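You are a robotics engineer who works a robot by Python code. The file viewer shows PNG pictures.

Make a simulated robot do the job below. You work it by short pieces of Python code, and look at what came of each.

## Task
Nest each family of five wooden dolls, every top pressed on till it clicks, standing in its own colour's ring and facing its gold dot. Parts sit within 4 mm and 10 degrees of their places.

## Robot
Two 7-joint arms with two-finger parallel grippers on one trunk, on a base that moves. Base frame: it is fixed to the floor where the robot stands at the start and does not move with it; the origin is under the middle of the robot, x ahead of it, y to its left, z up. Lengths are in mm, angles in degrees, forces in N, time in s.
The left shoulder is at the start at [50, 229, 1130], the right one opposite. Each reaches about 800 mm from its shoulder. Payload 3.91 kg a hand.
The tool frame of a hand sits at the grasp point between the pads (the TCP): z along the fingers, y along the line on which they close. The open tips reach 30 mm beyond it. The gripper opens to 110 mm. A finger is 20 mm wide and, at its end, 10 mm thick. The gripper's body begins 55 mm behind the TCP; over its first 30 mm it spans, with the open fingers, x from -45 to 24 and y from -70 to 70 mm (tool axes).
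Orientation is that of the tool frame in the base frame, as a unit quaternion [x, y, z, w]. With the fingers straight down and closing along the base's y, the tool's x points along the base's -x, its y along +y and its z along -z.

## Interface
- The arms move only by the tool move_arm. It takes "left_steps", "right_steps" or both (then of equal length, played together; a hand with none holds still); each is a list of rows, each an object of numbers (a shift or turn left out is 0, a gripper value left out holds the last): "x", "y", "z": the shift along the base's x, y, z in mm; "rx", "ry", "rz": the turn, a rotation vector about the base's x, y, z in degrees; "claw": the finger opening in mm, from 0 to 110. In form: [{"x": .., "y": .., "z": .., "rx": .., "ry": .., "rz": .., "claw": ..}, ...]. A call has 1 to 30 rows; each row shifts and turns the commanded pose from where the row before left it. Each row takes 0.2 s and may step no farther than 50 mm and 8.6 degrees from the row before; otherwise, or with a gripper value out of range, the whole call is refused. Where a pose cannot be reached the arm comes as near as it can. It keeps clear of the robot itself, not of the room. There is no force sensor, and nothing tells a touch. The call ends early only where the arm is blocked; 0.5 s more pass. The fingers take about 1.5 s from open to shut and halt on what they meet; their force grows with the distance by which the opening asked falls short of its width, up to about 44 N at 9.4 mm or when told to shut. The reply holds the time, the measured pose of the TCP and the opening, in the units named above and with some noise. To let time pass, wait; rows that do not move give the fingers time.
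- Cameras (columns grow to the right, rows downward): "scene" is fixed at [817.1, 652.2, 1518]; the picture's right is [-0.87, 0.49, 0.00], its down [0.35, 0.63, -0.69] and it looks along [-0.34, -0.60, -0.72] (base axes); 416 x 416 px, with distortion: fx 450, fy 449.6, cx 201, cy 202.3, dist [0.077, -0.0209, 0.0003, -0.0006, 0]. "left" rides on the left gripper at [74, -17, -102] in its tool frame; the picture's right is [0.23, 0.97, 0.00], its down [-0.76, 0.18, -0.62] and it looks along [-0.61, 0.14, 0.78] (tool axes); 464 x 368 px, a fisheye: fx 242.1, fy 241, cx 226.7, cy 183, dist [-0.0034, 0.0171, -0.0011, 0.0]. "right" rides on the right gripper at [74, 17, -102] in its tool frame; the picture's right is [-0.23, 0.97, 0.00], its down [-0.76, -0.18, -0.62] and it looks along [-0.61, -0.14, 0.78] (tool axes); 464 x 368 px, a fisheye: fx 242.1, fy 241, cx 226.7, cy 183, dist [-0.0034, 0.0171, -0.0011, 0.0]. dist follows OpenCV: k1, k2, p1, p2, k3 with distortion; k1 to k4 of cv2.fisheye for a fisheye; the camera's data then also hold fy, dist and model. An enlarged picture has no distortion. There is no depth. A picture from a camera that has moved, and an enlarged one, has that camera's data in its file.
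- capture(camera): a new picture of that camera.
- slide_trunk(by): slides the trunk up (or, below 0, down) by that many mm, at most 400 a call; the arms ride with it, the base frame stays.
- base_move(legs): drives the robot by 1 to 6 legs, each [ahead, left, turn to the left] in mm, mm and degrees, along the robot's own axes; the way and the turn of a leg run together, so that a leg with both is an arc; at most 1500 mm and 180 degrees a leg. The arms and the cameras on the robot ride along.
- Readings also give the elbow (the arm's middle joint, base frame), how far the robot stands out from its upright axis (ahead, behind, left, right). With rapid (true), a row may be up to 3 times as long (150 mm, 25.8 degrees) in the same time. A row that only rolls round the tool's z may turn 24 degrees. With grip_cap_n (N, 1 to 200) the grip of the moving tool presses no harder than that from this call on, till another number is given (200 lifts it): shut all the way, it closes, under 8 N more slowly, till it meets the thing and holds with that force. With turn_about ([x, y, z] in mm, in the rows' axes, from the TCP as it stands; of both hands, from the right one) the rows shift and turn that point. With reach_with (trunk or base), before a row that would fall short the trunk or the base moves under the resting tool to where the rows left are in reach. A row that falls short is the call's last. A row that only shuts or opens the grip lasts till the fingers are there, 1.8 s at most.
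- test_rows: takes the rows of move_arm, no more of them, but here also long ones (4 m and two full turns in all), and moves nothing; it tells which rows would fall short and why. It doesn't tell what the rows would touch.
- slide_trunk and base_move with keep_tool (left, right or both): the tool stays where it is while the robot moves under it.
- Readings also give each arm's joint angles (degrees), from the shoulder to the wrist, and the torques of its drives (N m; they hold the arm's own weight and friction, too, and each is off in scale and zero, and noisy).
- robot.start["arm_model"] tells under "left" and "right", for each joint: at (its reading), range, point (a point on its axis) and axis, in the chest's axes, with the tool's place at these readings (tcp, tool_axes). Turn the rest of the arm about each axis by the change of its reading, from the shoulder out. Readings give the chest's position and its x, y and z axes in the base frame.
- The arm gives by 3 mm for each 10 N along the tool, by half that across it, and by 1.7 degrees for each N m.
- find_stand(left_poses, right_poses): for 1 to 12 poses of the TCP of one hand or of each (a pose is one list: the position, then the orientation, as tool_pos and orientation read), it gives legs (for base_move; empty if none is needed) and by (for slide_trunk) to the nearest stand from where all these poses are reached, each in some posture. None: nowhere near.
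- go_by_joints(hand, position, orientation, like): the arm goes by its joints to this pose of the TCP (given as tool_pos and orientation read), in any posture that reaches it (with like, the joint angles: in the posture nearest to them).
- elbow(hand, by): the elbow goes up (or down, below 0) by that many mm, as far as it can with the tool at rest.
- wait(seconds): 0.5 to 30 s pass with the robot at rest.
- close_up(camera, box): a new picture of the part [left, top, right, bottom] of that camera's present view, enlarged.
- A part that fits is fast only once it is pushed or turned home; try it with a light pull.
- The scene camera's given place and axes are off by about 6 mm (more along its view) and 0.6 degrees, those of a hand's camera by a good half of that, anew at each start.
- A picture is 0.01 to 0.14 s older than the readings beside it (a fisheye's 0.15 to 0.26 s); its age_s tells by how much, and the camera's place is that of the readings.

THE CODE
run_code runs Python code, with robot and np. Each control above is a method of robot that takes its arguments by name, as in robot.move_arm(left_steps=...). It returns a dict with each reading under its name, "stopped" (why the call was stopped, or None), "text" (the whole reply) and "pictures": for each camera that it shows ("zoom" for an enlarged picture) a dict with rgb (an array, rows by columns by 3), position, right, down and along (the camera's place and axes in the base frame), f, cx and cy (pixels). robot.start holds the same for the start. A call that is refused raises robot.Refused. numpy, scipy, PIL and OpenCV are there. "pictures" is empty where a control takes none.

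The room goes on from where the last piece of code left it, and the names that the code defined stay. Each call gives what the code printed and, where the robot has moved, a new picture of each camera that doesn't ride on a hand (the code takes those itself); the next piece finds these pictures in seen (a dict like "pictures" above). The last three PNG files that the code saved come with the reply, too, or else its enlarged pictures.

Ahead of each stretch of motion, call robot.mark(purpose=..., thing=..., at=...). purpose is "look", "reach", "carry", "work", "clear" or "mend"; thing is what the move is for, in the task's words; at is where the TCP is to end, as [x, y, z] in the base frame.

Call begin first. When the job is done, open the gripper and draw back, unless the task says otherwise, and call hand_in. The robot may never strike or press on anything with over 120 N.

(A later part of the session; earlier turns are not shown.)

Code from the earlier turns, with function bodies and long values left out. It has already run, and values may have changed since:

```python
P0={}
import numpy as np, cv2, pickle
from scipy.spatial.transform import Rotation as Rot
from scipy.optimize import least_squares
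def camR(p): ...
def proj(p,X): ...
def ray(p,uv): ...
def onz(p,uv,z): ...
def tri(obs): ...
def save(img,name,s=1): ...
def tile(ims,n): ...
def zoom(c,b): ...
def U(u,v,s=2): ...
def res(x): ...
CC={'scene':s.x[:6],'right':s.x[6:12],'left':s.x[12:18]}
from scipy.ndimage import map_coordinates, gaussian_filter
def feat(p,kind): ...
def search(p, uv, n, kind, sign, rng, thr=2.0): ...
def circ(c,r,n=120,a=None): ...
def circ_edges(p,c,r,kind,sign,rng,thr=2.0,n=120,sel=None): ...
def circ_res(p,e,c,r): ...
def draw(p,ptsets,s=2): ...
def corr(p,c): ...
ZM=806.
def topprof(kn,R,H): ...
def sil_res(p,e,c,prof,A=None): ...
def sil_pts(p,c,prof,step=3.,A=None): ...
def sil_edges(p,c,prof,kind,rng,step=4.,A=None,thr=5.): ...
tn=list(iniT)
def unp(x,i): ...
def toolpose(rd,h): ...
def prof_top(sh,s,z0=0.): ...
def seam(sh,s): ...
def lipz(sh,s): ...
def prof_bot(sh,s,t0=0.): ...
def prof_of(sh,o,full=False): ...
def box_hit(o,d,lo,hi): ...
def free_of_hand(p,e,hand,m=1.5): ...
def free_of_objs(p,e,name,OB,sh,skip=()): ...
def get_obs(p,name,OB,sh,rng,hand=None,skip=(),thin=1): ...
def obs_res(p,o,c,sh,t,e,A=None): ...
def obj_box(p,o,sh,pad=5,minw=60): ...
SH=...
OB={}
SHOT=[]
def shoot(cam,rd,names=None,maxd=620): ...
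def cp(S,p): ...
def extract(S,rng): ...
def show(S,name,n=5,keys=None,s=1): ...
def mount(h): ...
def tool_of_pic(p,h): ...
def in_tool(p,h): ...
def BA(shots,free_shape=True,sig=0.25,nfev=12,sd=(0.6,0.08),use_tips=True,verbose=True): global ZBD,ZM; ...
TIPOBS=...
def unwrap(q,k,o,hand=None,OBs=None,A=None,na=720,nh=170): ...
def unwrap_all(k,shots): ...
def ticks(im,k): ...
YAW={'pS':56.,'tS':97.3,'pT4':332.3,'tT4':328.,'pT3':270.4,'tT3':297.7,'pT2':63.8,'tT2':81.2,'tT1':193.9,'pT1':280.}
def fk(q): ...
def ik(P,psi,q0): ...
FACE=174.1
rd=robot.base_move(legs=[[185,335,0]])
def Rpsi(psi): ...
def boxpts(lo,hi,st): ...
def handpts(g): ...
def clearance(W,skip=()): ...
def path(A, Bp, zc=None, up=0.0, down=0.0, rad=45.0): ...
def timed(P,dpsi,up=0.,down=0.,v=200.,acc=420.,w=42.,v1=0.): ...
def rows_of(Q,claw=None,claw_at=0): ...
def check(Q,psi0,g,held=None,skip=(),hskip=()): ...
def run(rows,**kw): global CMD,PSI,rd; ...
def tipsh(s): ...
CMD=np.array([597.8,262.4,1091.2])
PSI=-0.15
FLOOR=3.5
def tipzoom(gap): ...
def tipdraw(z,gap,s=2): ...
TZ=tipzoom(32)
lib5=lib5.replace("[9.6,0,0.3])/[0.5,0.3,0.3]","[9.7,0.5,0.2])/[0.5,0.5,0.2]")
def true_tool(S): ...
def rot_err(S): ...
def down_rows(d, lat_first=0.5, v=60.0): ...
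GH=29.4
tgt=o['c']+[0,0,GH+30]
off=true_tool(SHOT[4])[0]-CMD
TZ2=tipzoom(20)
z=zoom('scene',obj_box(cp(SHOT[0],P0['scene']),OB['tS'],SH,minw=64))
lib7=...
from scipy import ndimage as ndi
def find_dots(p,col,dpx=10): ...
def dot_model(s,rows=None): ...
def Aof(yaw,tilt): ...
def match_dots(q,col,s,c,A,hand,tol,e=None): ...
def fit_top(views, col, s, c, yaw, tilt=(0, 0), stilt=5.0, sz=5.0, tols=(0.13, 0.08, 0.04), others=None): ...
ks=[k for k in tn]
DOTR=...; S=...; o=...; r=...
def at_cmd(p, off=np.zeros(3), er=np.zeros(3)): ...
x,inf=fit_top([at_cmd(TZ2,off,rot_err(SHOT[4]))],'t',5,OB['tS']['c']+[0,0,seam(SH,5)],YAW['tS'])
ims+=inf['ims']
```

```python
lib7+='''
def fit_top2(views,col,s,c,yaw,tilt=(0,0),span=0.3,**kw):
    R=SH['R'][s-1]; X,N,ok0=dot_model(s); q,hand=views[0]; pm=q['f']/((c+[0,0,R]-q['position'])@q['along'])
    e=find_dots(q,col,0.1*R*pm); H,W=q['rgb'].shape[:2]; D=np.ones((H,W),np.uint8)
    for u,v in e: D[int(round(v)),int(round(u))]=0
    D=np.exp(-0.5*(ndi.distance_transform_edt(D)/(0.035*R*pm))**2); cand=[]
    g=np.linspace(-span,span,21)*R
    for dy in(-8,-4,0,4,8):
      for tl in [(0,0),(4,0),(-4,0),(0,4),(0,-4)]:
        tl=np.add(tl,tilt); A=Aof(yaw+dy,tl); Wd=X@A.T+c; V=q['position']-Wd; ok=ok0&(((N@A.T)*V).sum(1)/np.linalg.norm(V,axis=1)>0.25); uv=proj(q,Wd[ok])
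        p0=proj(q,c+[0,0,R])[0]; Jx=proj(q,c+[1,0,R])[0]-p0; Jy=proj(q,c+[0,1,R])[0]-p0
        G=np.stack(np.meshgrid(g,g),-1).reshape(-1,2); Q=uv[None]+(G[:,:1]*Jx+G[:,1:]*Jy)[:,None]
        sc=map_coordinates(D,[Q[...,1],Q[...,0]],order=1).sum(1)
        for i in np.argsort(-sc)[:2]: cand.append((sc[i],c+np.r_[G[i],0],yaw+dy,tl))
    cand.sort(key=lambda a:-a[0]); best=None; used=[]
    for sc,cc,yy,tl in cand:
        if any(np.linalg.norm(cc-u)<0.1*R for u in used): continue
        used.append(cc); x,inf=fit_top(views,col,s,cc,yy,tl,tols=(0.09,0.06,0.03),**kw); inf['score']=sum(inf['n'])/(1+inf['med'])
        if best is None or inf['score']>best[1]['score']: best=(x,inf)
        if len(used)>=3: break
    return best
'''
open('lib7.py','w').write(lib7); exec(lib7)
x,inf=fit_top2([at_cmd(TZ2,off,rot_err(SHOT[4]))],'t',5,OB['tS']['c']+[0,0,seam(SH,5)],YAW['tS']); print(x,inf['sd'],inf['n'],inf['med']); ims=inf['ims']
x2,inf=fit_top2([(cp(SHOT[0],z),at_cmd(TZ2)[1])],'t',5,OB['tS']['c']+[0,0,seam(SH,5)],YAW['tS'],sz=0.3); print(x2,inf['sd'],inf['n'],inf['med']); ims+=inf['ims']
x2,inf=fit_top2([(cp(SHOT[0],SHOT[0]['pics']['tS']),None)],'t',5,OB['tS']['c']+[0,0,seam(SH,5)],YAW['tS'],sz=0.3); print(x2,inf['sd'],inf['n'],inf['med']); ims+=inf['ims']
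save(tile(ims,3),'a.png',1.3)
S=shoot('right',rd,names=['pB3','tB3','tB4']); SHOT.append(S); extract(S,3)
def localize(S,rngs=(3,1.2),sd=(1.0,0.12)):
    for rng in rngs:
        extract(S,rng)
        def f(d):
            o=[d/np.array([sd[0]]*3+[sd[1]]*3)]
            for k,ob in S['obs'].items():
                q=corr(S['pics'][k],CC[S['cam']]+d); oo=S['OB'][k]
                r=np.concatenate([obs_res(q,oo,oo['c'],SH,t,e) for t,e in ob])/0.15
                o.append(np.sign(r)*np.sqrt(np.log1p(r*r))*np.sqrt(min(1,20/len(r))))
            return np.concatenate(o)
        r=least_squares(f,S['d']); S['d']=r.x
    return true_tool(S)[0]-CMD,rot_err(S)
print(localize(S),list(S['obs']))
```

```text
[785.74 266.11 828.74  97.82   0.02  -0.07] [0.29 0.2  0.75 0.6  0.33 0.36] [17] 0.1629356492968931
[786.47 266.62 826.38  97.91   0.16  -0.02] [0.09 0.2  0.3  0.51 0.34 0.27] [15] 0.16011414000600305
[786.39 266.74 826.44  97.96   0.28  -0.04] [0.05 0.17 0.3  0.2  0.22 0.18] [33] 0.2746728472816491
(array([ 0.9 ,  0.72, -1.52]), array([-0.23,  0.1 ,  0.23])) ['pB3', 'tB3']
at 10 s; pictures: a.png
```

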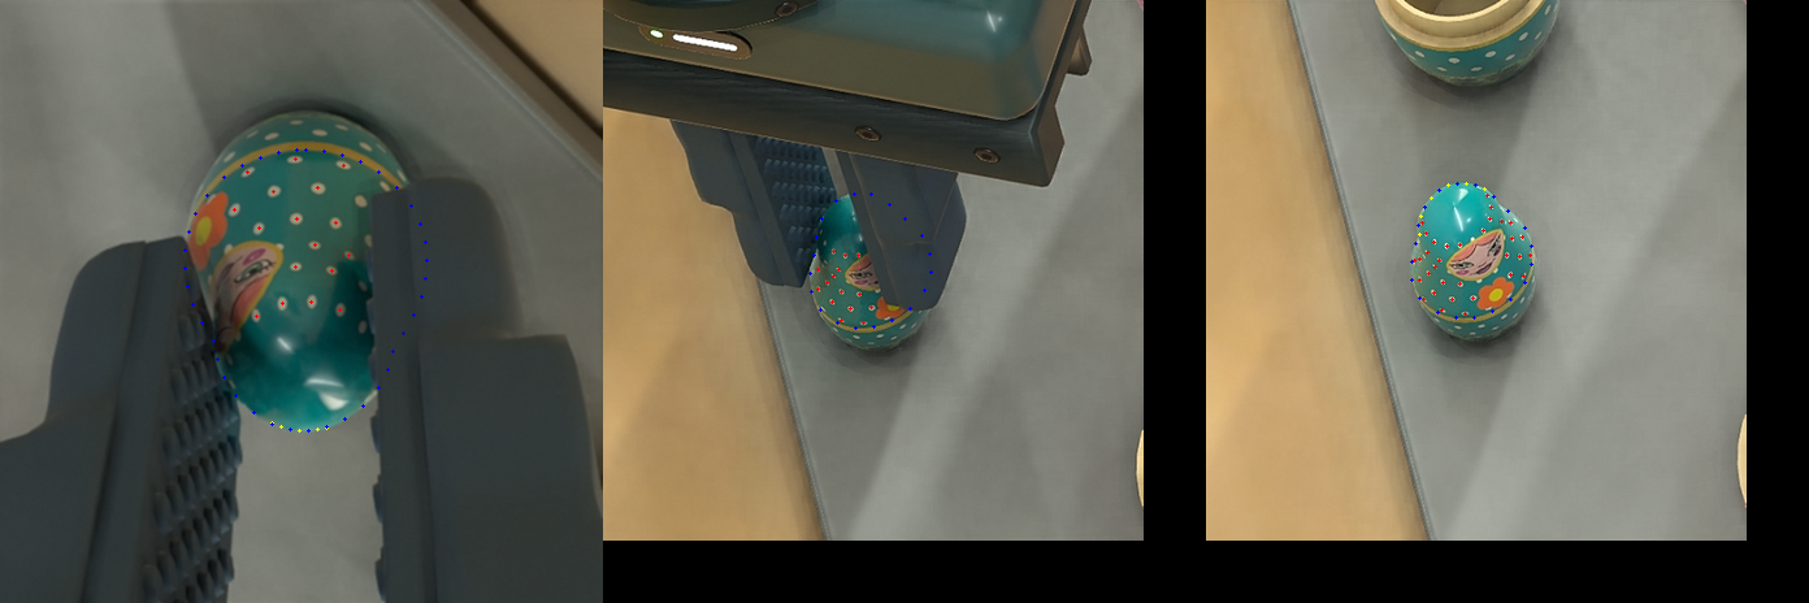

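```python
HELD={'name':'tS','rel':np.array([786.4,266.7,810.3])-true_tool(SHOT[5])[0],'psi':PSI,'yaw':98.0}
def rel_now(psi=None):
    return Rot.from_euler('z',(PSI if psi is None else psi)-HELD['psi'],degrees=True).apply(HELD['rel'])
dps=FACE-HELD['yaw']; rel=rel_now(PSI+dps); print(rel)
b=OB['tB4']; hov=b['c']+[0,0,lipz(SH,4)+10]-rel
OB['tS']['hid']=True
robot.mark(purpose='carry',thing='smallest teal doll',at=[float(v) for v in b['c']+[0,0,FLOOR]-rel])
Q=timed(path(CMD,hov,zc=hov[2]+8,up=22,down=1,rad=25),dps,up=5,down=1); print(len(Q),check(Q,PSI,15,(OB['tS'],-rel[2])))
t=robot.test_rows(right_steps=rows_of(Q))['text']; print(t)
if t.startswith('every'):
    run(rows_of(Q))
    S=shoot('right',rd,maxd=330); SHOT.append(S); print(localize(S),list(S['obs'])); show(S,'a.png',4)
    TZ=tipzoom(20); save(TZ['rgb'],'b.png',2)
    z=zoom('scene',obj_box(cp(SHOT[0],P0['scene']),{'k':'D','s':4,'c':b['c']+[0,0,10]},SH,minw=64)); save(z['rgb'],'c.png',2)
```

```text
[  0.56  -0.78 -57.79]
12 ((28.4, 'tB4', 0.0), (10.0, 'tB4', 11.0))
every row is in reach
t 13.1 stopped None cmd [765.29 211.25 909.21] -53.9 read-cmd [ 0.31 -1.05  0.29] rot [-0.2  0.1 -0.1] gap 14.7 q [95.8, 16.9, -107.3, 62.1, -77.6, 79.2, -83.2] tq [17.92, 0.49, 5.03, -2.45, -0.06, 0.18, 0.05]
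(array([ 0.84,  0.45, -0.21]), array([ 0.16,  0.1 , -0.17])) ['pT2', 'tT2', 'pB1', 'tB4', 'pR']
at 13 s; pictures: scene, a.png, b.png, c.png
```

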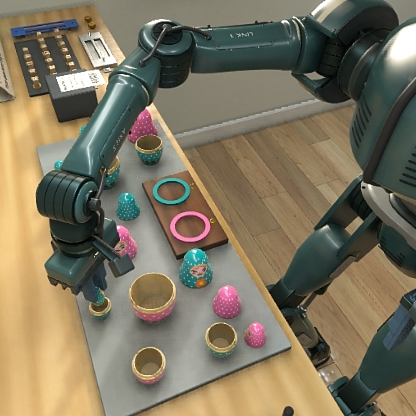

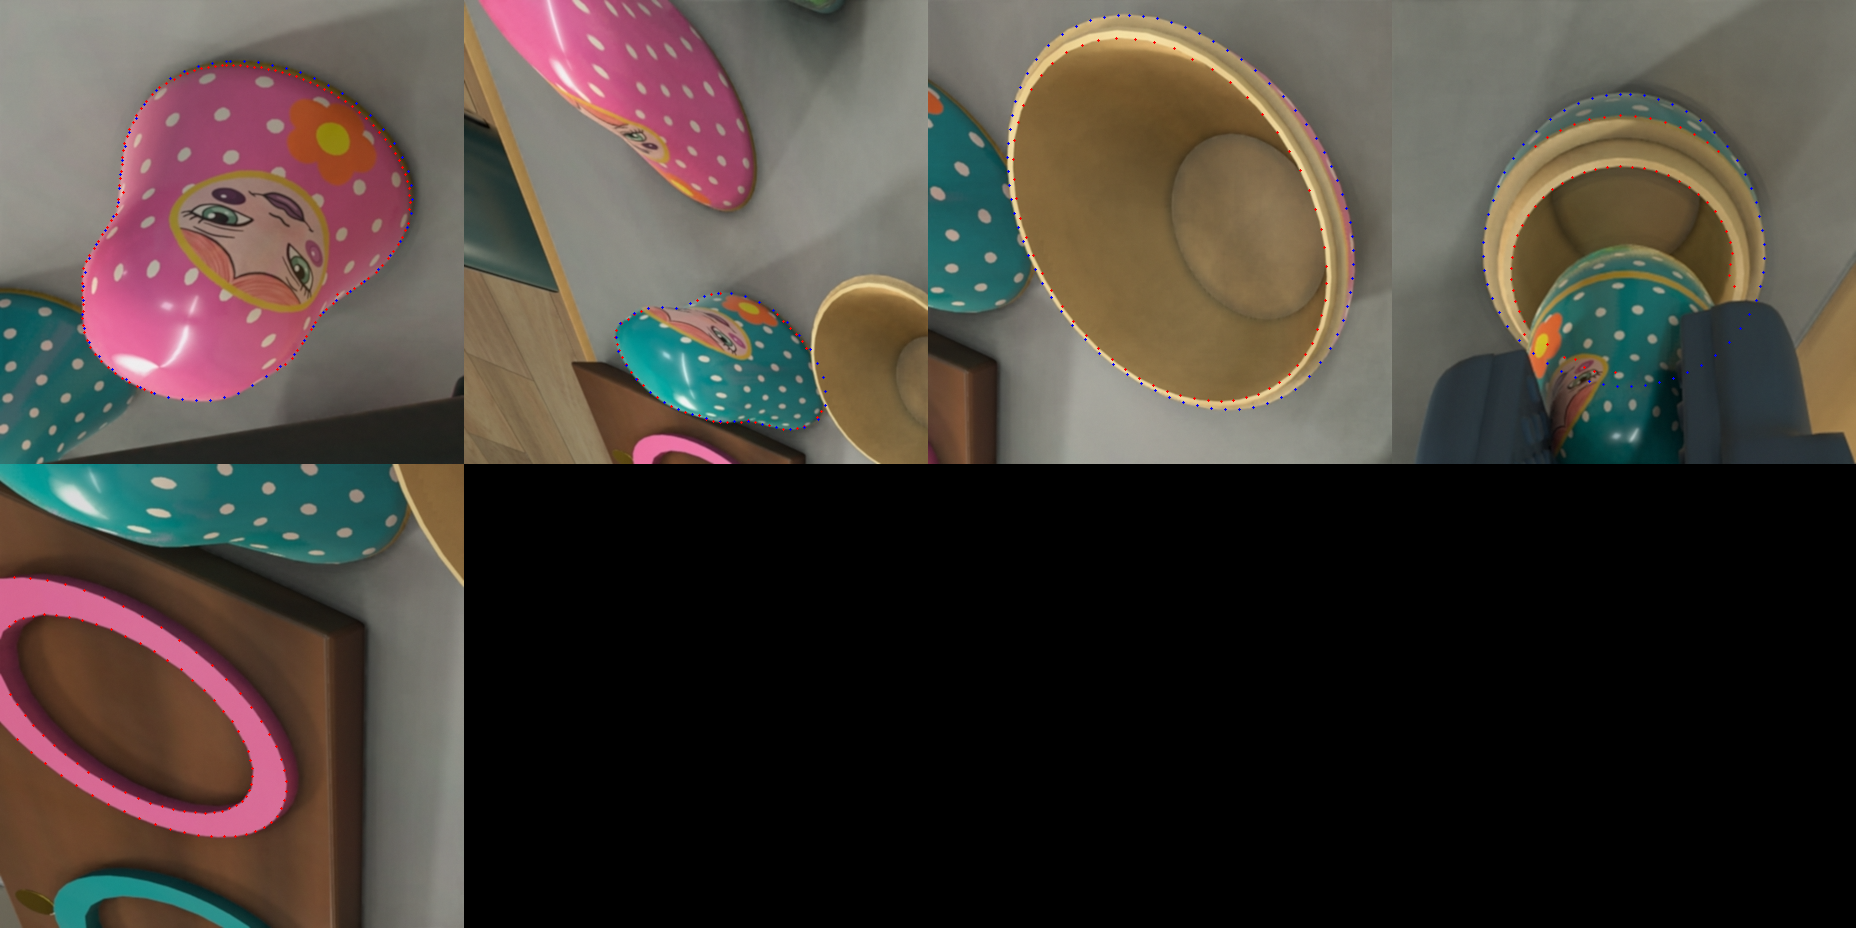

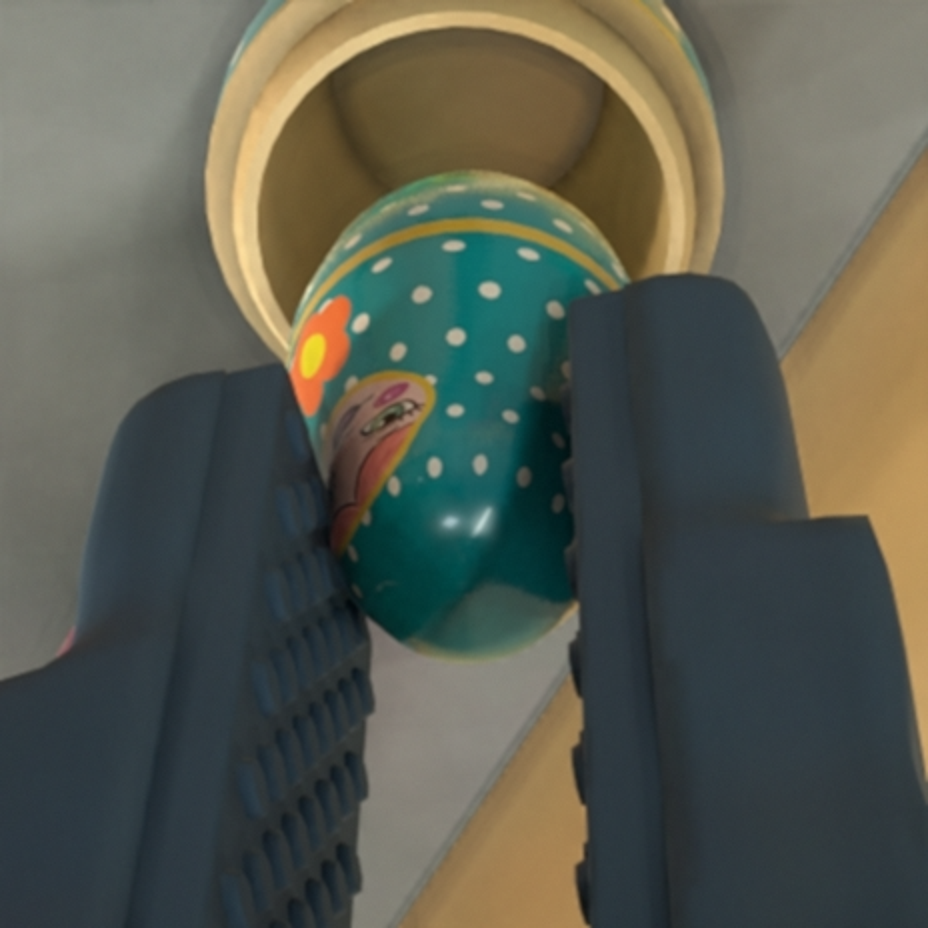

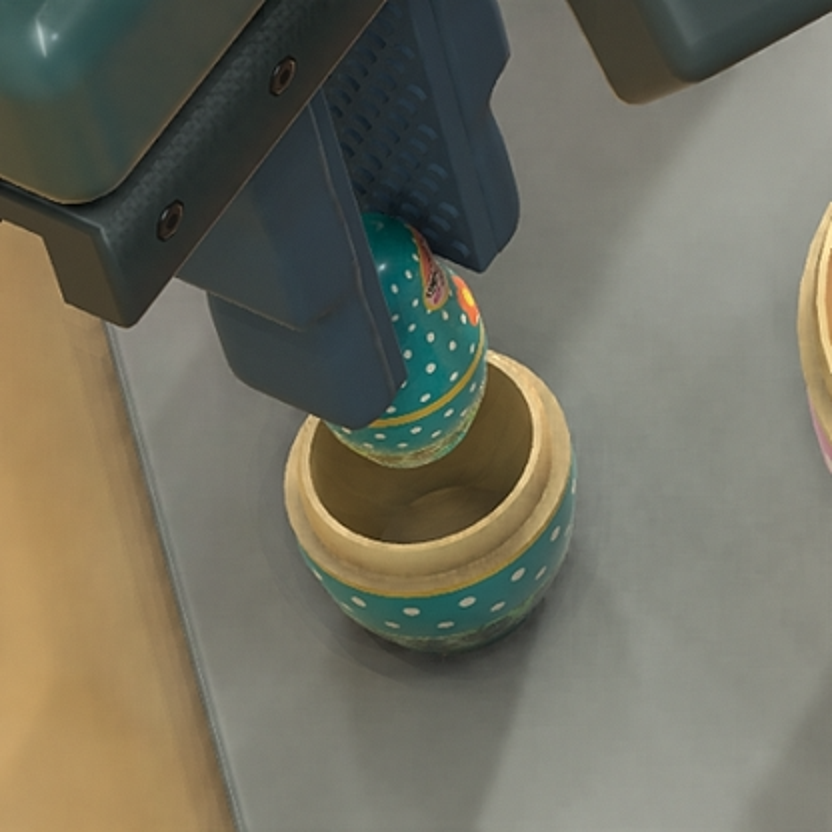

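```python
for S in SHOT[4:]: extract(S,1.2)
BA(SHOT,nfev=8)
S=SHOT[-1]; t,Rt=true_tool(S); print('tool-cmd',t-CMD,rot_err(S),'prev',true_tool(SHOT[5])[0],true_tool(SHOT[4])[0])
hand=(t,Rt,rd['right_finger_gap'])
x,inf=fit_top2([(cp(S,TZ),hand),(cp(SHOT[0],z),hand)],'t',5,t+rel_now()+[0,0,seam(SH,5)],FACE); print(x,inf['sd'],inf['n'],inf['med'])
print('base rel tool',x[:3]-[0,0,seam(SH,5)]-t,'to bottom',OB['tB4']['c']-x[:3]+[0,0,seam(SH,5)+FLOOR])
save(tile(inf['ims'],2),'a.png',1.5)
```

```text
it 2 med 0.19 ZM,ZBD [809.97 826.09] [0.51 0.5 ] tip [9.69 0.79 0.19]
scene [ 1.28  3.87  5.54  0.51 -0.07 -0.34] [0.71 0.61 0.83 0.03 0.05 0.04]
right [ 2.33  2.68 -4.84  0.32 -0.39 -0.14] [0.16 0.21 0.37 0.06 0.05 0.04]
left [ 0.21 -2.36 -0.66  0.08 -0.43 -0.33] [0.32 0.36 0.35 0.13 0.1  0.05]
[array([-0.92, -0.19,  0.23,  0.01, -0.06,  0.02]), array([-0.79, -0.13,  0.11,  0.01, -0.08, -0.01]), array([ 0.97, -0.32,  0.63,  0.  ,  0.03, -0.04]), array([-1.01,  0.09, -1.25, -0.05, -0.11,  0.01]), array([-0.08,  0.1 ,  0.55, -0.02, -0.  , -0.01]), array([-0.01,  0.64, -0.26,  0.09,  0.02,  0.12])]
{'R': array([39.  , 32.03, 25.2 , 18.35, 11.42]), 'ht': array([1.92]), 'hs': array([1.41]), 'kn': array([0.98, 0.9 , 0.8 , 0.73, 0.7 , 0.68, 0.58, 0.45]), 'kb': array([0.66, 0.85, 0.96, 0.99]), 'w': array([4.03]), 'rr': array([40.1 , 30.84]), 'rh': array([4.5])}
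tool-cmd [ 0.91  1.01 -0.73] [-0.11  0.09 -0.13] prev [787.37 267.71 868.2 ] [786.08 267.22 893.57]
[766.46 211.5  866.7  173.2    0.59   0.59] [0.14 0.13 0.17 0.72 0.35 0.3 ] [17, 12] 0.3630581693884509
base rel tool [  0.26  -0.76 -57.84] to bottom [ -0.53  -0.75 -37.17]
at 13 s; pictures: a.png
```

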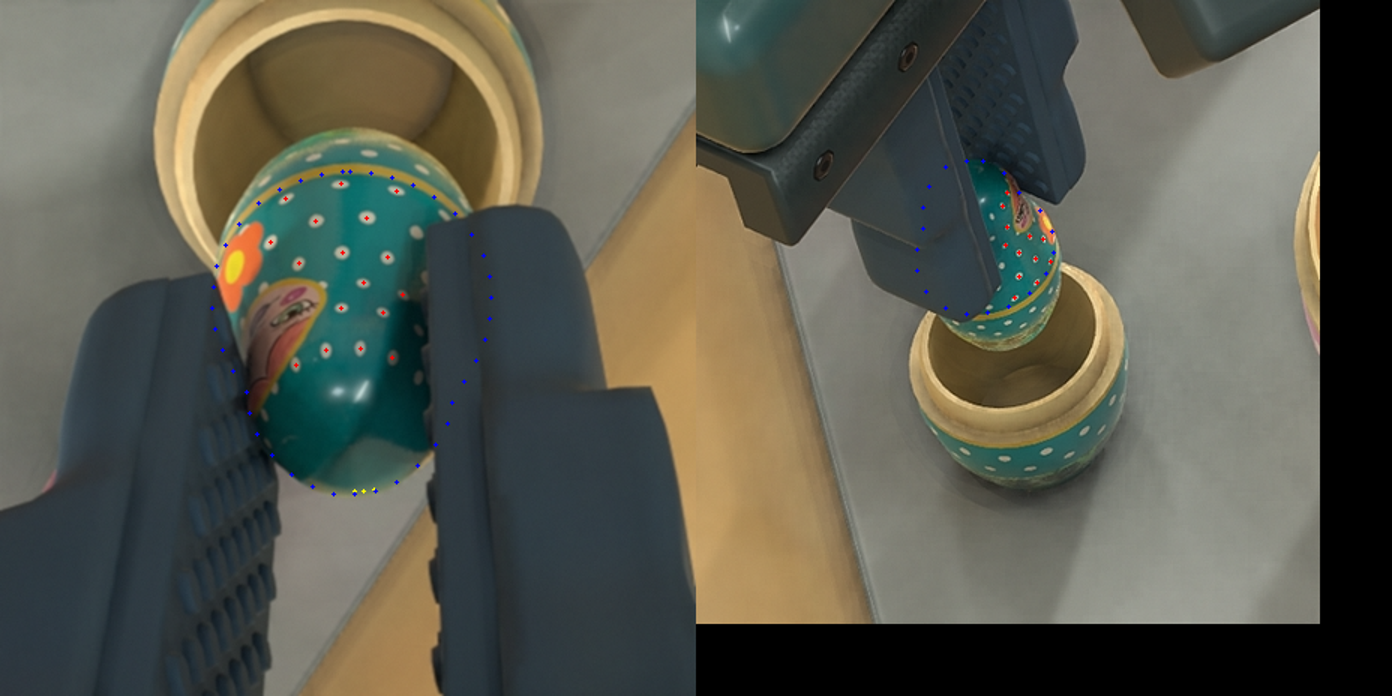

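```python
run(down_rows([-0.55,-0.75,-36.2]))
S=shoot('right',rd,maxd=300); print(localize(S),list(S['obs']))
t,Rt=true_tool(S); print('doll base - floor',t+[0.26,-0.76,-57.84]-OB['tB4']['c']-[0,0,FLOOR],'tips over lip',t[2]-30-ZM-lipz(SH,4))
TZ=tipzoom(20); z=zoom('scene',obj_box(cp(SHOT[0],P0['scene']),{'k':'D','s':4,'c':b['c']},SH,minw=64)); save(tile([TZ['rgb'],z['rgb']],2),'a.png',1.5)
```

```text
t 14.3 stopped None cmd [764.74 210.5  873.01] -53.9 read-cmd [ 0.06 -1.    0.09] rot [-0.31  0.16 -0.2 ] gap 14.7 q [92.3, 16.5, -108.3, 61.2, -79.4, 76.0, -83.2] tq [16.98, 0.23, 4.74, -1.79, -0.01, -0.01, 0.01]
(array([ 0.14, -0.05,  1.11]), array([-0.47,  0.27, -0.15])) ['pT2', 'tT2', 'pB1', 'tB4']
doll base - floor [-0.79 -1.06  2.81] tips over lip 3.0412878953647358
at 14 s; pictures: scene, a.png
```

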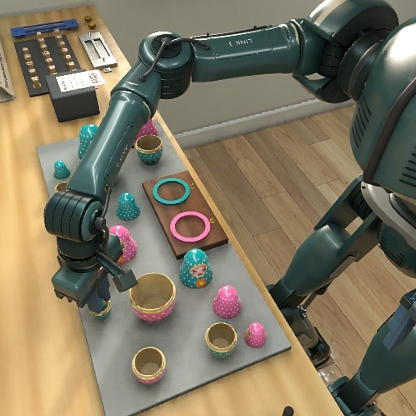

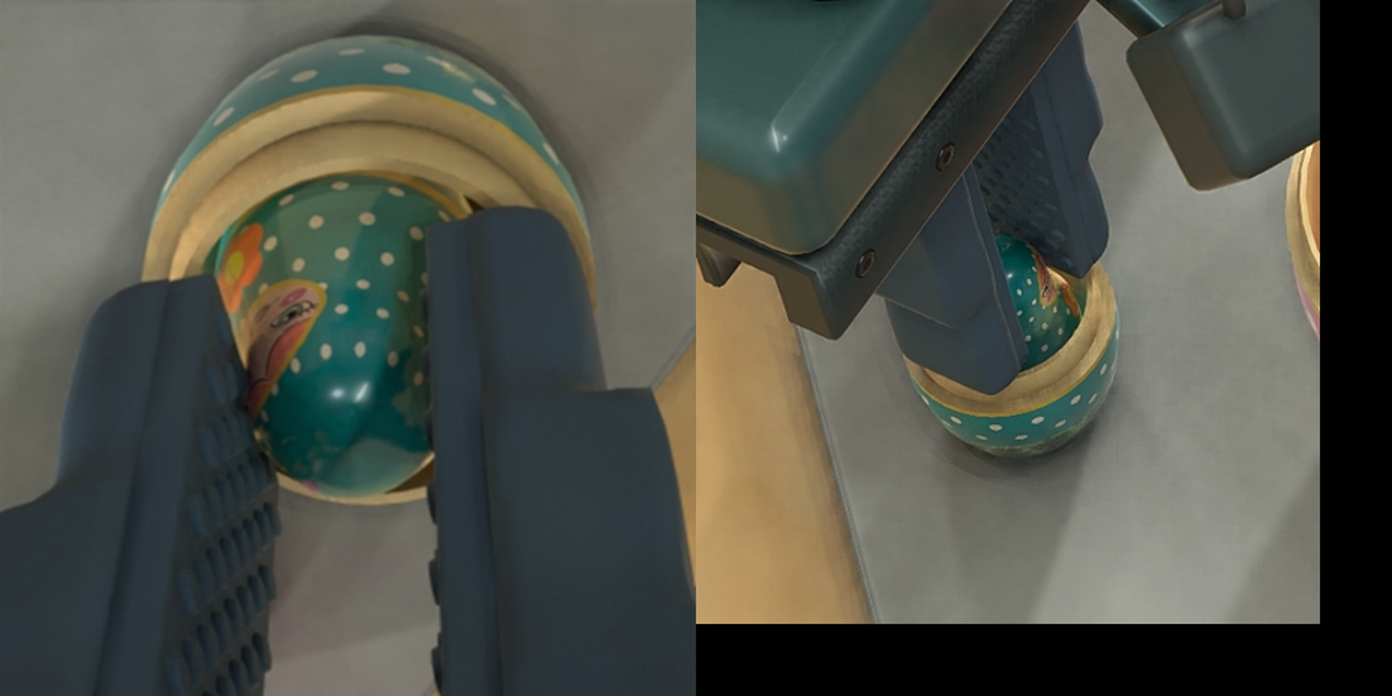

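```python
print([ (k,p['position'],p['age_s']) for k,p in S['pics'].items()],S['p']['position'])
S2=shoot('right',rd,maxd=300); print(localize(S2),list(S2['obs']),S2['p']['position'])
t,Rt=true_tool(S2); print('doll base - floor',t+[0.26,-0.76,-57.84]-OB['tB4']['c']-[0,0,FLOOR],'tips over lip',t[2]-30-ZM-lipz(SH,4))
show(S2,'a.png',4)
for Sx in SHOT[4:]: print([ (k,p['position']-Sx['p']['position']) for k,p in Sx['pics'].items()])
```

```text
[('pT2', array([734.8, 281.4, 974.8]), 0.222), ('tT2', array([734.8, 281.4, 974.8]), 0.222), ('pB1', array([734.8, 281.4, 974.8]), 0.222), ('tB4', array([734.8, 281.4, 974.8]), 0.222)] [734.8 281.4 974.8]
(array([ 0.14, -0.05,  1.11]), array([-0.47,  0.27, -0.15])) ['pT2', 'tT2', 'pB1', 'tB4'] [734.8 281.4 974.8]
doll base - floor [-0.79 -1.06  2.81] tips over lip 3.043714355990506
[('pB3', array([0., 0., 0.])), ('tB3', array([0., 0., 0.])), ('tB4', array([0., 0., 0.])), ('tS', array([0., 0., 0.]))]
[('pB3', array([0., 0., 0.])), ('tB3', array([0., 0., 0.]))]
[('pT2', array([0., 0., 0.])), ('tT2', array([0., 0., 0.])), ('pB1', array([0., 0., 0.])), ('tB4', array([0., 0., 0.])), ('pR', array([0., 0., 0.]))]
at 14 s; pictures: a.png
```

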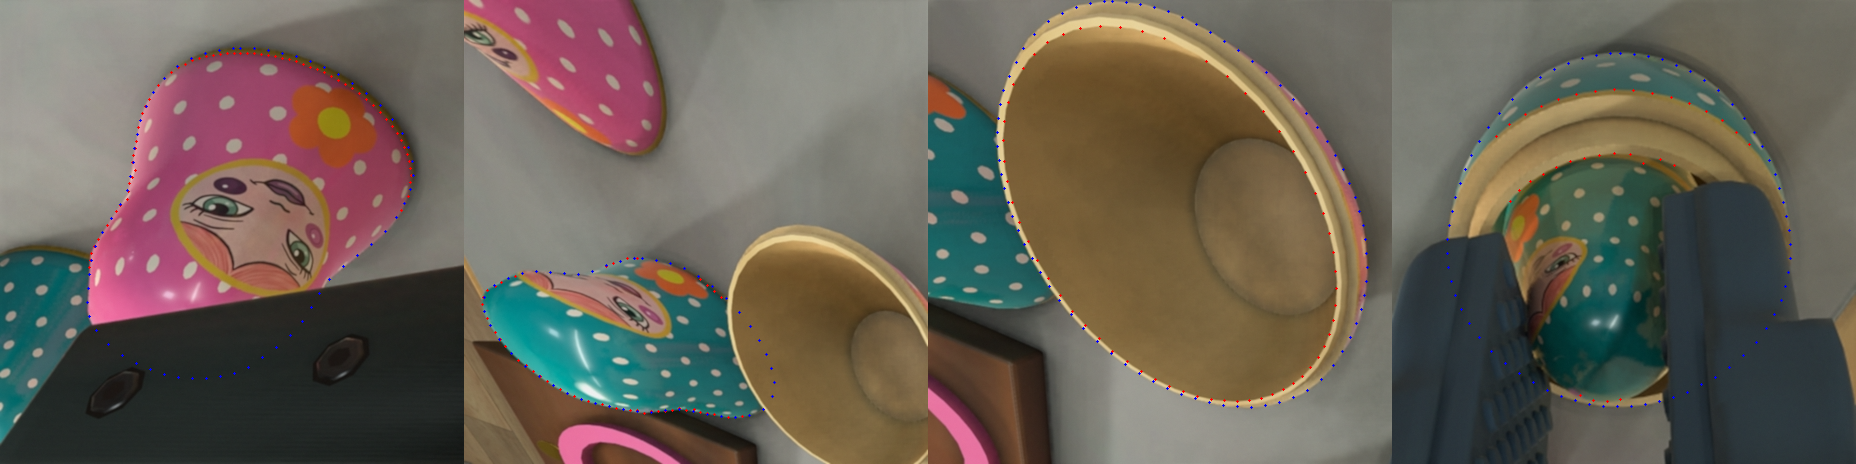

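```python
rd=robot.wait(seconds=0.5); print(rd['time_s'],np.array(rd['right_tool_pos'])-CMD,rd['right_joint torques'])
S2=shoot('right',rd,maxd=300); print(localize(S2),list(S2['obs']),tool_of_pic(S2['p'],'right')[0]-CMD)
t,Rt=true_tool(S2); print('doll base - floor',t+[0.26,-0.76,-57.84]-OB['tB4']['c']-[0,0,FLOOR],'tips over lip',t[2]-30-ZM-lipz(SH,4))
TZ=tipzoom(20); z=zoom('scene',obj_box(cp(SHOT[0],P0['scene']),{'k':'D','s':4,'c':b['c']},SH,minw=64)); save(tile([TZ['rgb'],z['rgb']],2),'a.png',1.5)
```

```text
14.8 [ 0.06 -0.8  -0.01] [16.79, 0.37, 5.09, -1.6, 0.11, 0.03, -0.01]
(array([ 0.23,  0.06, -1.63]), array([-0.47,  0.16, -0.2 ])) ['pT2', 'tT2', 'pB1', 'tB4'] [-0.83  0.63 -0.11]
doll base - floor [-0.7  -0.95  0.07] tips over lip 0.3065686513879662
at 15 s; pictures: scene, a.png
```

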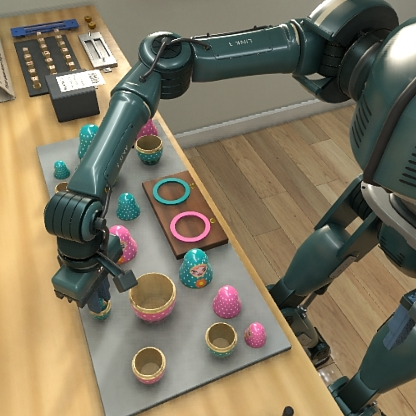

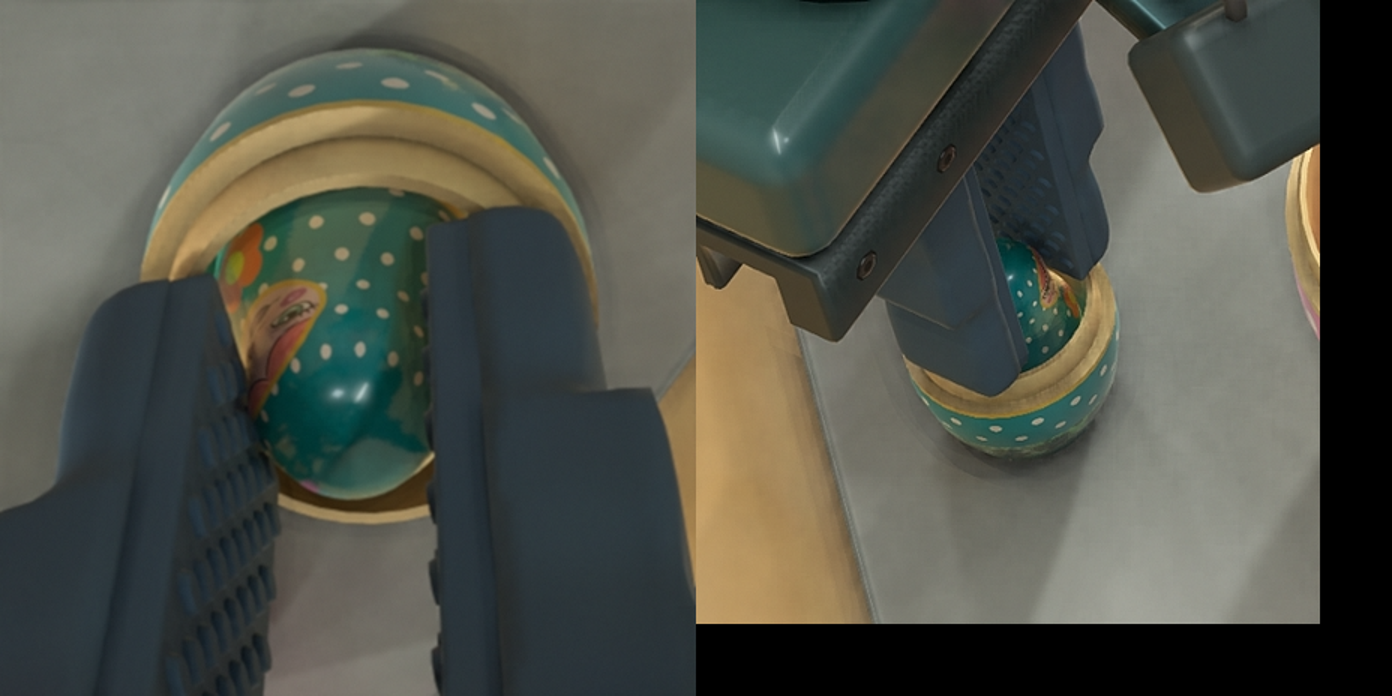

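```python
lib5=lib5.replace("sg=np.array([sd[0]]*3+[sd[1]]*3) if cam!='scene'","sg=np.array([sd[0]]*3+[sd[1]]*3)*S.get('loose',1) if cam!='scene'"); open('lib5.py','w').write(lib5); exec(lib5)
SHOT[4]['loose']=3; SHOT[6]['loose']=3
S2['obs'].pop('tB4'); S2['pics'].pop('tB4'); SHOT.append(S2)
STILL=[{'x':0},{'x':0}]
OFF=np.array([0.6,0.5,-1.55])
def head(s): return 2*0.705*SH['R'][s-1]
def grasp_point(name):
    o=OB[name]
    return o['c']+[0,0,30+(29.2 if o['k']=='D' else 1.1*SH['R'][o['s']-1])]
def plan_reach(name,psi,up,zc=None,gap=None,rad=60):
    o=OB[name]; g=grasp_point(name)-OFF; R=SH['R'][o['s']-1]; dn=0.82*R+4
    gap=round(head(o['s'])+16) if gap is None else gap
    for z in np.arange(max(CMD[2]+up,g[2]+dn)+10,1100,5.) if zc is None else [zc]:
        Q=timed(path(CMD,g,zc=z,up=up,down=dn,rad=rad),psi-PSI,up=up*0.6,down=dn*0.6)
        mid=Q[(np.linalg.norm(Q[:,:2]-Q[0,:2],axis=1)>25)&(np.linalg.norm(Q[:,:2]-Q[-1,:2],axis=1)>25)]
        if len(mid)<2 or check(mid+np.r_[OFF,0],PSI,gap)[0][0]>14: break
    print('rows',len(Q)-1,'zc',z,'gap',gap,'clear all',check(Q+np.r_[OFF,0],PSI,gap)[0],'others',check(Q+np.r_[OFF,0],PSI,gap,skip=[name]+SKIP)[0])
    return Q,gap
robot.mark(purpose='carry',thing='smallest teal doll',at=[float(v) for v in CMD])
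run([{'x':0.6,'y':0.8,'z':0.1}])
robot.mark(purpose='clear',thing='smallest teal doll',at=[float(v) for v in CMD+[0,0,15]])
run([{'claw':28}])
OB['tS'].update(hid=False,c=OB['tB4']['c']+[0,0,FLOOR],ep=1,fz=True); OB['tB4']['inner']='tS'
TZ=tipzoom(20); z=zoom('scene',obj_box(cp(SHOT[0],P0['scene']),{'k':'D','s':4,'c':b['c']},SH,minw=64)); save(tile([TZ['rgb'],z['rgb']],2),'a.png',1.5)
SKIP=['tS','tB4']
Q,gap=plan_reach('pS',-135,14); print(robot.test_rows(right_steps=rows_of(Q))['text']); print(Q)
```

```text
t 15.3 stopped None cmd [765.34 211.3  873.11] -53.9 read-cmd [-0.24  0.2  -0.31] rot [-0.31  0.16 -0.2 ] gap 14.7 q [92.3, 16.3, -108.3, 60.9, -79.3, 76.0, -83.2] tq [16.63, -0.02, 5.19, -2.1, 0.05, 0.17, -0.02]
t 15.9 stopped None cmd [765.34 211.3  873.11] -53.9 read-cmd [-0.34  0.4  -0.21] rot [-0.05 -0.1  -0.2 ] gap 27.8 q [92.3, 16.5, -108.2, 61.2, -79.4, 75.8, -83.1] tq [16.81, 0.08, 4.96, -2.16, 0.03, 0.2, -0.04]
rows 13 zc 897.1093599478094 gap 32 clear all (0.5, 'tB4', 0.0) others (28.4, 'pB1', 0.0)
every row is in reach
[[765.34 211.3  873.11  -0.  ]
 [765.34 211.3  881.76  -0.01]
 [765.25 209.67 891.26  -6.26]
 [764.94 203.87 894.63 -14.05]
 [764.59 197.28 896.15 -21.85]
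 [764.22 190.54 896.85 -29.65]
 [763.86 183.77 897.1  -37.45]
 [763.49 177.   897.01 -45.24]
 [763.13 170.25 896.47 -53.04]
 [762.77 163.6  895.21 -60.84]
 [762.43 157.37 892.61 -68.64]
 [762.2  152.97 887.58 -76.44]
 [762.16 152.35 876.55 -81.1 ]
 [762.16 152.35 870.72 -81.1 ]]
at 16 s; pictures: scene, a.png
```

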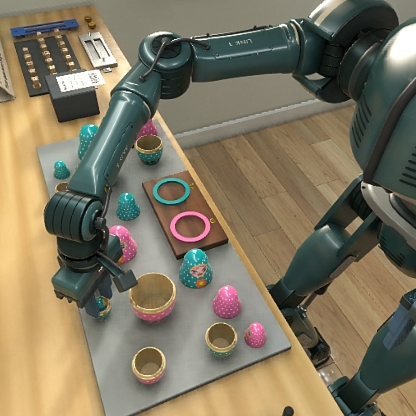

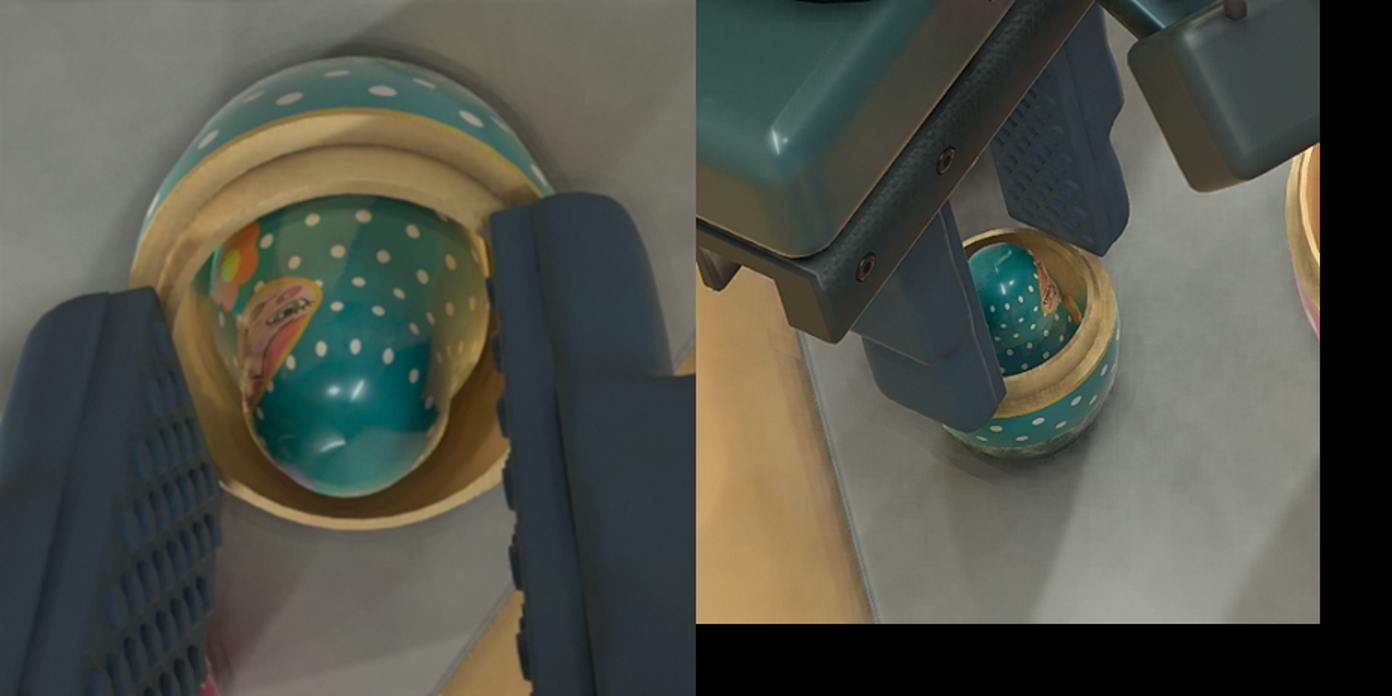

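```python
def scene_zoom(c,s=1,k='D',minw=64):
    return zoom('scene',obj_box(cp(SHOT[0],P0['scene']),{'k':k,'s':s,'c':np.array(c,float)},SH,minw=minw,pad=8))
def look(maxd=330,skip=(),add=True):
    global OFF
    S=shoot('right',rd,maxd=maxd,names=[k for k in OB if k not in skip and not OB[k].get('fz')])
    for k in list(S['pics']):
        if OB[k].get('inner') and False: S['pics'].pop(k)
    o,e=localize(S); print('tool-cmd',o,'rot',e,{k:sum(len(x[1]) for x in v) for k,v in S['obs'].items()})
    if add: SHOT.append(S)
    return S
def part_views(S,name,c_base,kind,s):
    t,Rt=true_tool(S); hand=(t,Rt,rd['right_finger_gap']); q=cp(S,S['p'])
    zt=zoom('right',obj_box(q,{'k':'T','s':s,'c':c_base+[0,0,seam(SH,s) if kind=='D' else 0]},SH,pad=10,minw=70))
    zs=scene_zoom(c_base,s,kind)
    return [(cp(S,zt),hand),(cp(SHOT[0],zs),hand)]
def measure(S,name,c_base,yaw,kind=None,png='a.png',use=(0,1),**kw):
    o=OB[name]; s=o['s']; kind=kind or o['k']; z0=seam(SH,s) if kind=='D' else 0
    V=part_views(S,name,c_base,kind,s)
    x,inf=fit_top2([V[i] for i in use],name[0],s,c_base+[0,0,z0],yaw,**kw); A=Aof(x[3],x[4:]); base=x[:3]-A@[0,0,z0]
    print(name,'base',base,'yaw',x[3].round(1),'tilt',x[4:],'sd',inf['sd'],inf['n'],round(inf['med'],2),'rel tool',base-true_tool(S)[0])
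    if png: save(tile(inf['ims']+[V[i][0]['rgb'] for i in(0,1) if i not in use],2),png,1.5)
    return base,x[3],x[4:],x[:3]
robot.mark(purpose='reach',thing='smallest pink doll',at=[float(v) for v in grasp_point('pS')])
run(rows_of(Q,claw=gap,claw_at=2)+STILL)
S=look(); base,yaw,tilt,_=measure(S,'pS',OB['pS']['c'],YAW['pS']); show(S,'b.png',4)
```

```text
t 19.0 stopped None cmd [762.16 152.35 870.72] -135.0 read-cmd [-0.96 -0.55  0.08] rot [ 0.04 -0.11 -0.08] gap 31.9 q [94.2, 24.4, -112.4, 66.3, -77.8, 72.7, -5.8] tq [17.09, 0.52, 5.2, -1.88, -0.02, 0.08, -0.05]
tool-cmd [-1.43  0.18 -2.06] rot [ 0.05  0.   -0.25] {'pT3': 54, 'pB1': 78, 'tB4': 73, 'pS': 64}
pS base [762.83 153.07 809.88] yaw 56.2 tilt [ 0.29 -0.21] sd [0.05 0.05 0.07 0.18 0.2  0.18] [29, 19] 0.43 rel tool [  2.1    0.54 -58.78]
at 19 s; pictures: scene, a.png, b.png
```

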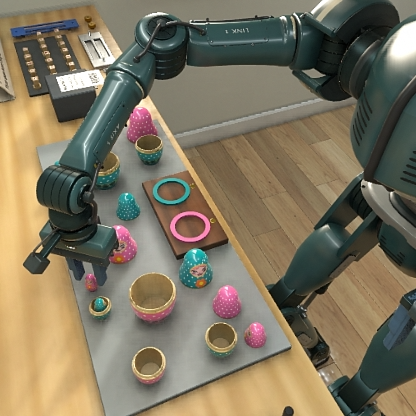

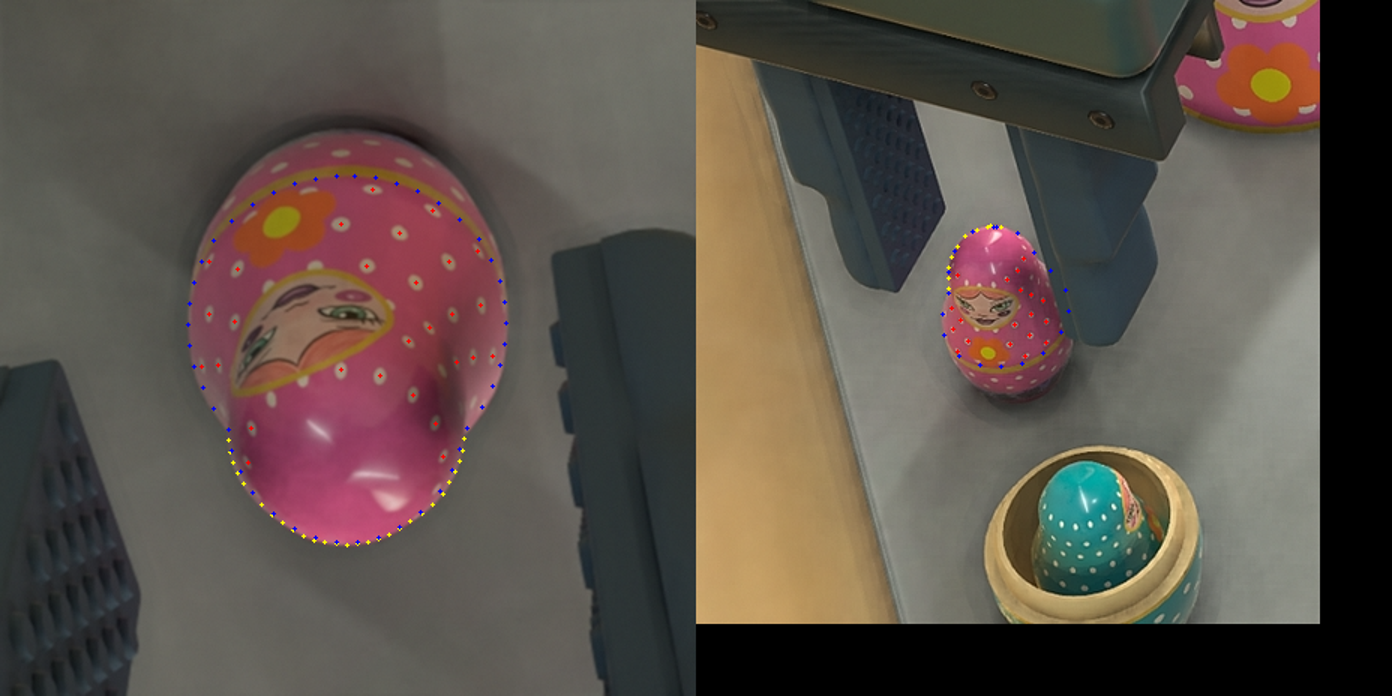

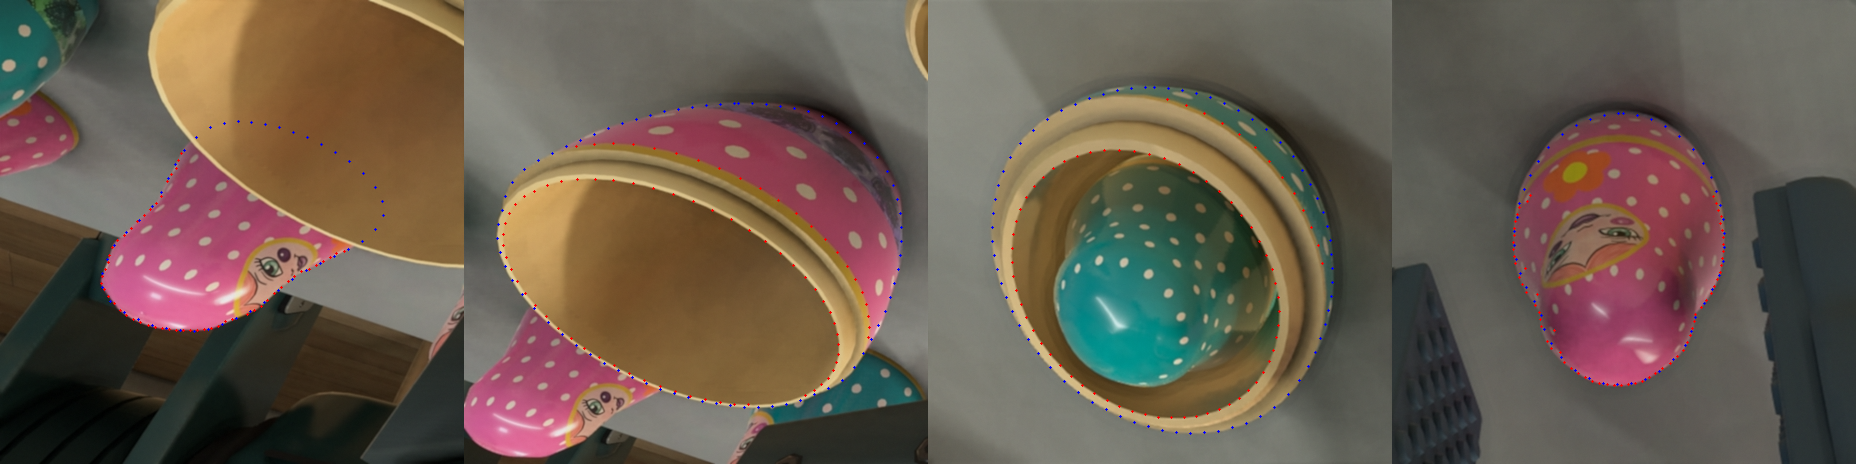

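```python
hand=(*true_tool(S),32)
x,inf=fit_top2([(cp(S,S['pics']['tB4']),hand),(cp(SHOT[0],scene_zoom(OB['tB4']['c'],4)),hand)],'t',5,OB['tS']['c']+[0,0,seam(SH,5)],FACE); print('tS in tB4',x[:3]-OB['tB4']['c']-[0,0,seam(SH,5)],x[3:],inf['n'])
OB['tS']['c']=x[:3]-[0,0,seam(SH,5)]
run([{'x':1.9,'y':0.5,'z':0.3},{'x':0},{'claw':0}],grip_cap_n=20)
def take(name,S,base,yaw):
    global HELD
    HELD={'name':name,'rel':base-true_tool(S)[0],'psi':PSI,'yaw':yaw}; OB[name]['hid']=True
S=look(skip=['pS']); base,yaw,tilt,_=measure(S,'pS',base,yaw,png='b.png'); take('pS',S,base,yaw)
def plan_carry(dest_base,up,down,hskip=(),clear=12,rad=60,zmin=None,dps=None,v=190):
    # dest_base: where the held part's base is to be at the end of this stretch
    o=OB[HELD['name']]
    if dps is None: dps=(FACE-(HELD['yaw']+PSI-HELD['psi'])+180)%360-180
    rel=rel_now(PSI+dps); g=np.array(dest_base)-rel-OFF; gap=rd['right_finger_gap']
    z0=max(CMD[2]+up,g[2]+down)+4
    for z in np.arange(z0 if zmin is None else max(z0,zmin),1120,4.):
        Q=timed(path(CMD,g,zc=z,up=up,down=down,rad=rad),dps,up=up*0.7,down=down*0.5,v=v,acc=380)
        Qf=np.concatenate([np.linspace(a,b_,3,endpoint=False) for a,b_ in zip(Q[:-1],Q[1:])])
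        mid=Qf[(np.linalg.norm(Qf[:,:2]-Q[0,:2],axis=1)>20)&(np.linalg.norm(Qf[:,:2]-Q[-1,:2],axis=1)>30)]
        c=check(mid[::2]+np.r_[OFF,0],PSI,gap,(o,-rel[2]))
        if min(c[0][0],c[1][0])>clear: break
    print('rows',len(Q)-1,'zc',round(z),'turn',round(dps,1),'psi end',round(PSI+dps,1),'clear',check(Q+np.r_[OFF,0],PSI,gap,(o,-rel[2]),hskip=hskip))
    t=robot.test_rows(right_steps=rows_of(Q))['text']; print(t)
    return Q,t.startswith('every')
b=OB['pB4']
Q,ok=plan_carry(b['c']+[0,0,lipz(SH,4)+8],15,2)
if ok and abs(rd['right_finger_gap']-15)<2 and np.abs(tilt).max()<3:
    robot.mark(purpose='carry',thing='smallest pink doll',at=[float(v) for v in b['c']+[0,0,FLOOR+59]])
    run(rows_of(Q)+STILL)
    S=look(); base,yaw,tilt,_=measure(S,'pS',true_tool(S)[0]+rel_now(),FACE); show(S,'c.png',4)
    print('to floor',b['c']+[0,0,FLOOR]-base)
```

```text
tS in tB4 [-0.51  0.09  3.92] [173.17   0.05  -0.17] [36, 31]
t 21.0 stopped None cmd [764.06 152.85 871.02] -135.0 read-cmd [-0.66 -0.05  0.28] rot [ 0.04 -0.11  0.03] gap 14.3 q [94.0, 24.1, -112.2, 65.4, -77.7, 72.9, -6.3] tq [16.77, 0.28, 5.15, -2.13, -0.02, 0.09, -0.03]
tool-cmd [-1.  -0.2 -2.1] rot [ 0.01  0.01 -0.15] {'pT3': 55, 'pB1': 76, 'tB4': 74}
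pS base [762.83 153.23 810.35] yaw 56.3 tilt [1.06 0.46] sd [0.08 0.09 0.14 0.41 0.28 0.33] [13, 7] 0.42 rel tool [ -0.24   0.58 -58.57]
rows 18 zc 935 turn 117.8 psi end -17.2 clear ((21.2, 'tB4', 0.0), (8.0, 'pB4', 18.0))
every row is in reach
t 25.1 stopped None cmd [735.01 -98.09 909.2 ] -17.2 read-cmd [0.09 0.49 0.4 ] rot [ 0.23 -0.03 -0.15] gap 14.3 q [95.8, 52.0, -106.6, 64.3, -81.4, 80.8, -151.8] tq [14.68, 0.14, 5.41, -1.56, 0.02, 0.13, 0.04]
tool-cmd [ 0.51  0.08 -1.12] rot [0.13 0.07 0.02] {'tT1': 88, 'tT4': 88, 'pB2': 69, 'pB4': 55, 'tB1': 47}
pS base [734.95 -98.   848.78] yaw 175.3 tilt [-0.03  1.54] sd [0.1  0.09 0.1  0.42 0.29 0.33] [13, 9] 0.7 rel tool [ -0.57   0.02 -59.3 ]
to floor [  0.26  -0.07 -35.31]
at 25 s; pictures: scene, b.png, a.png, c.png
```

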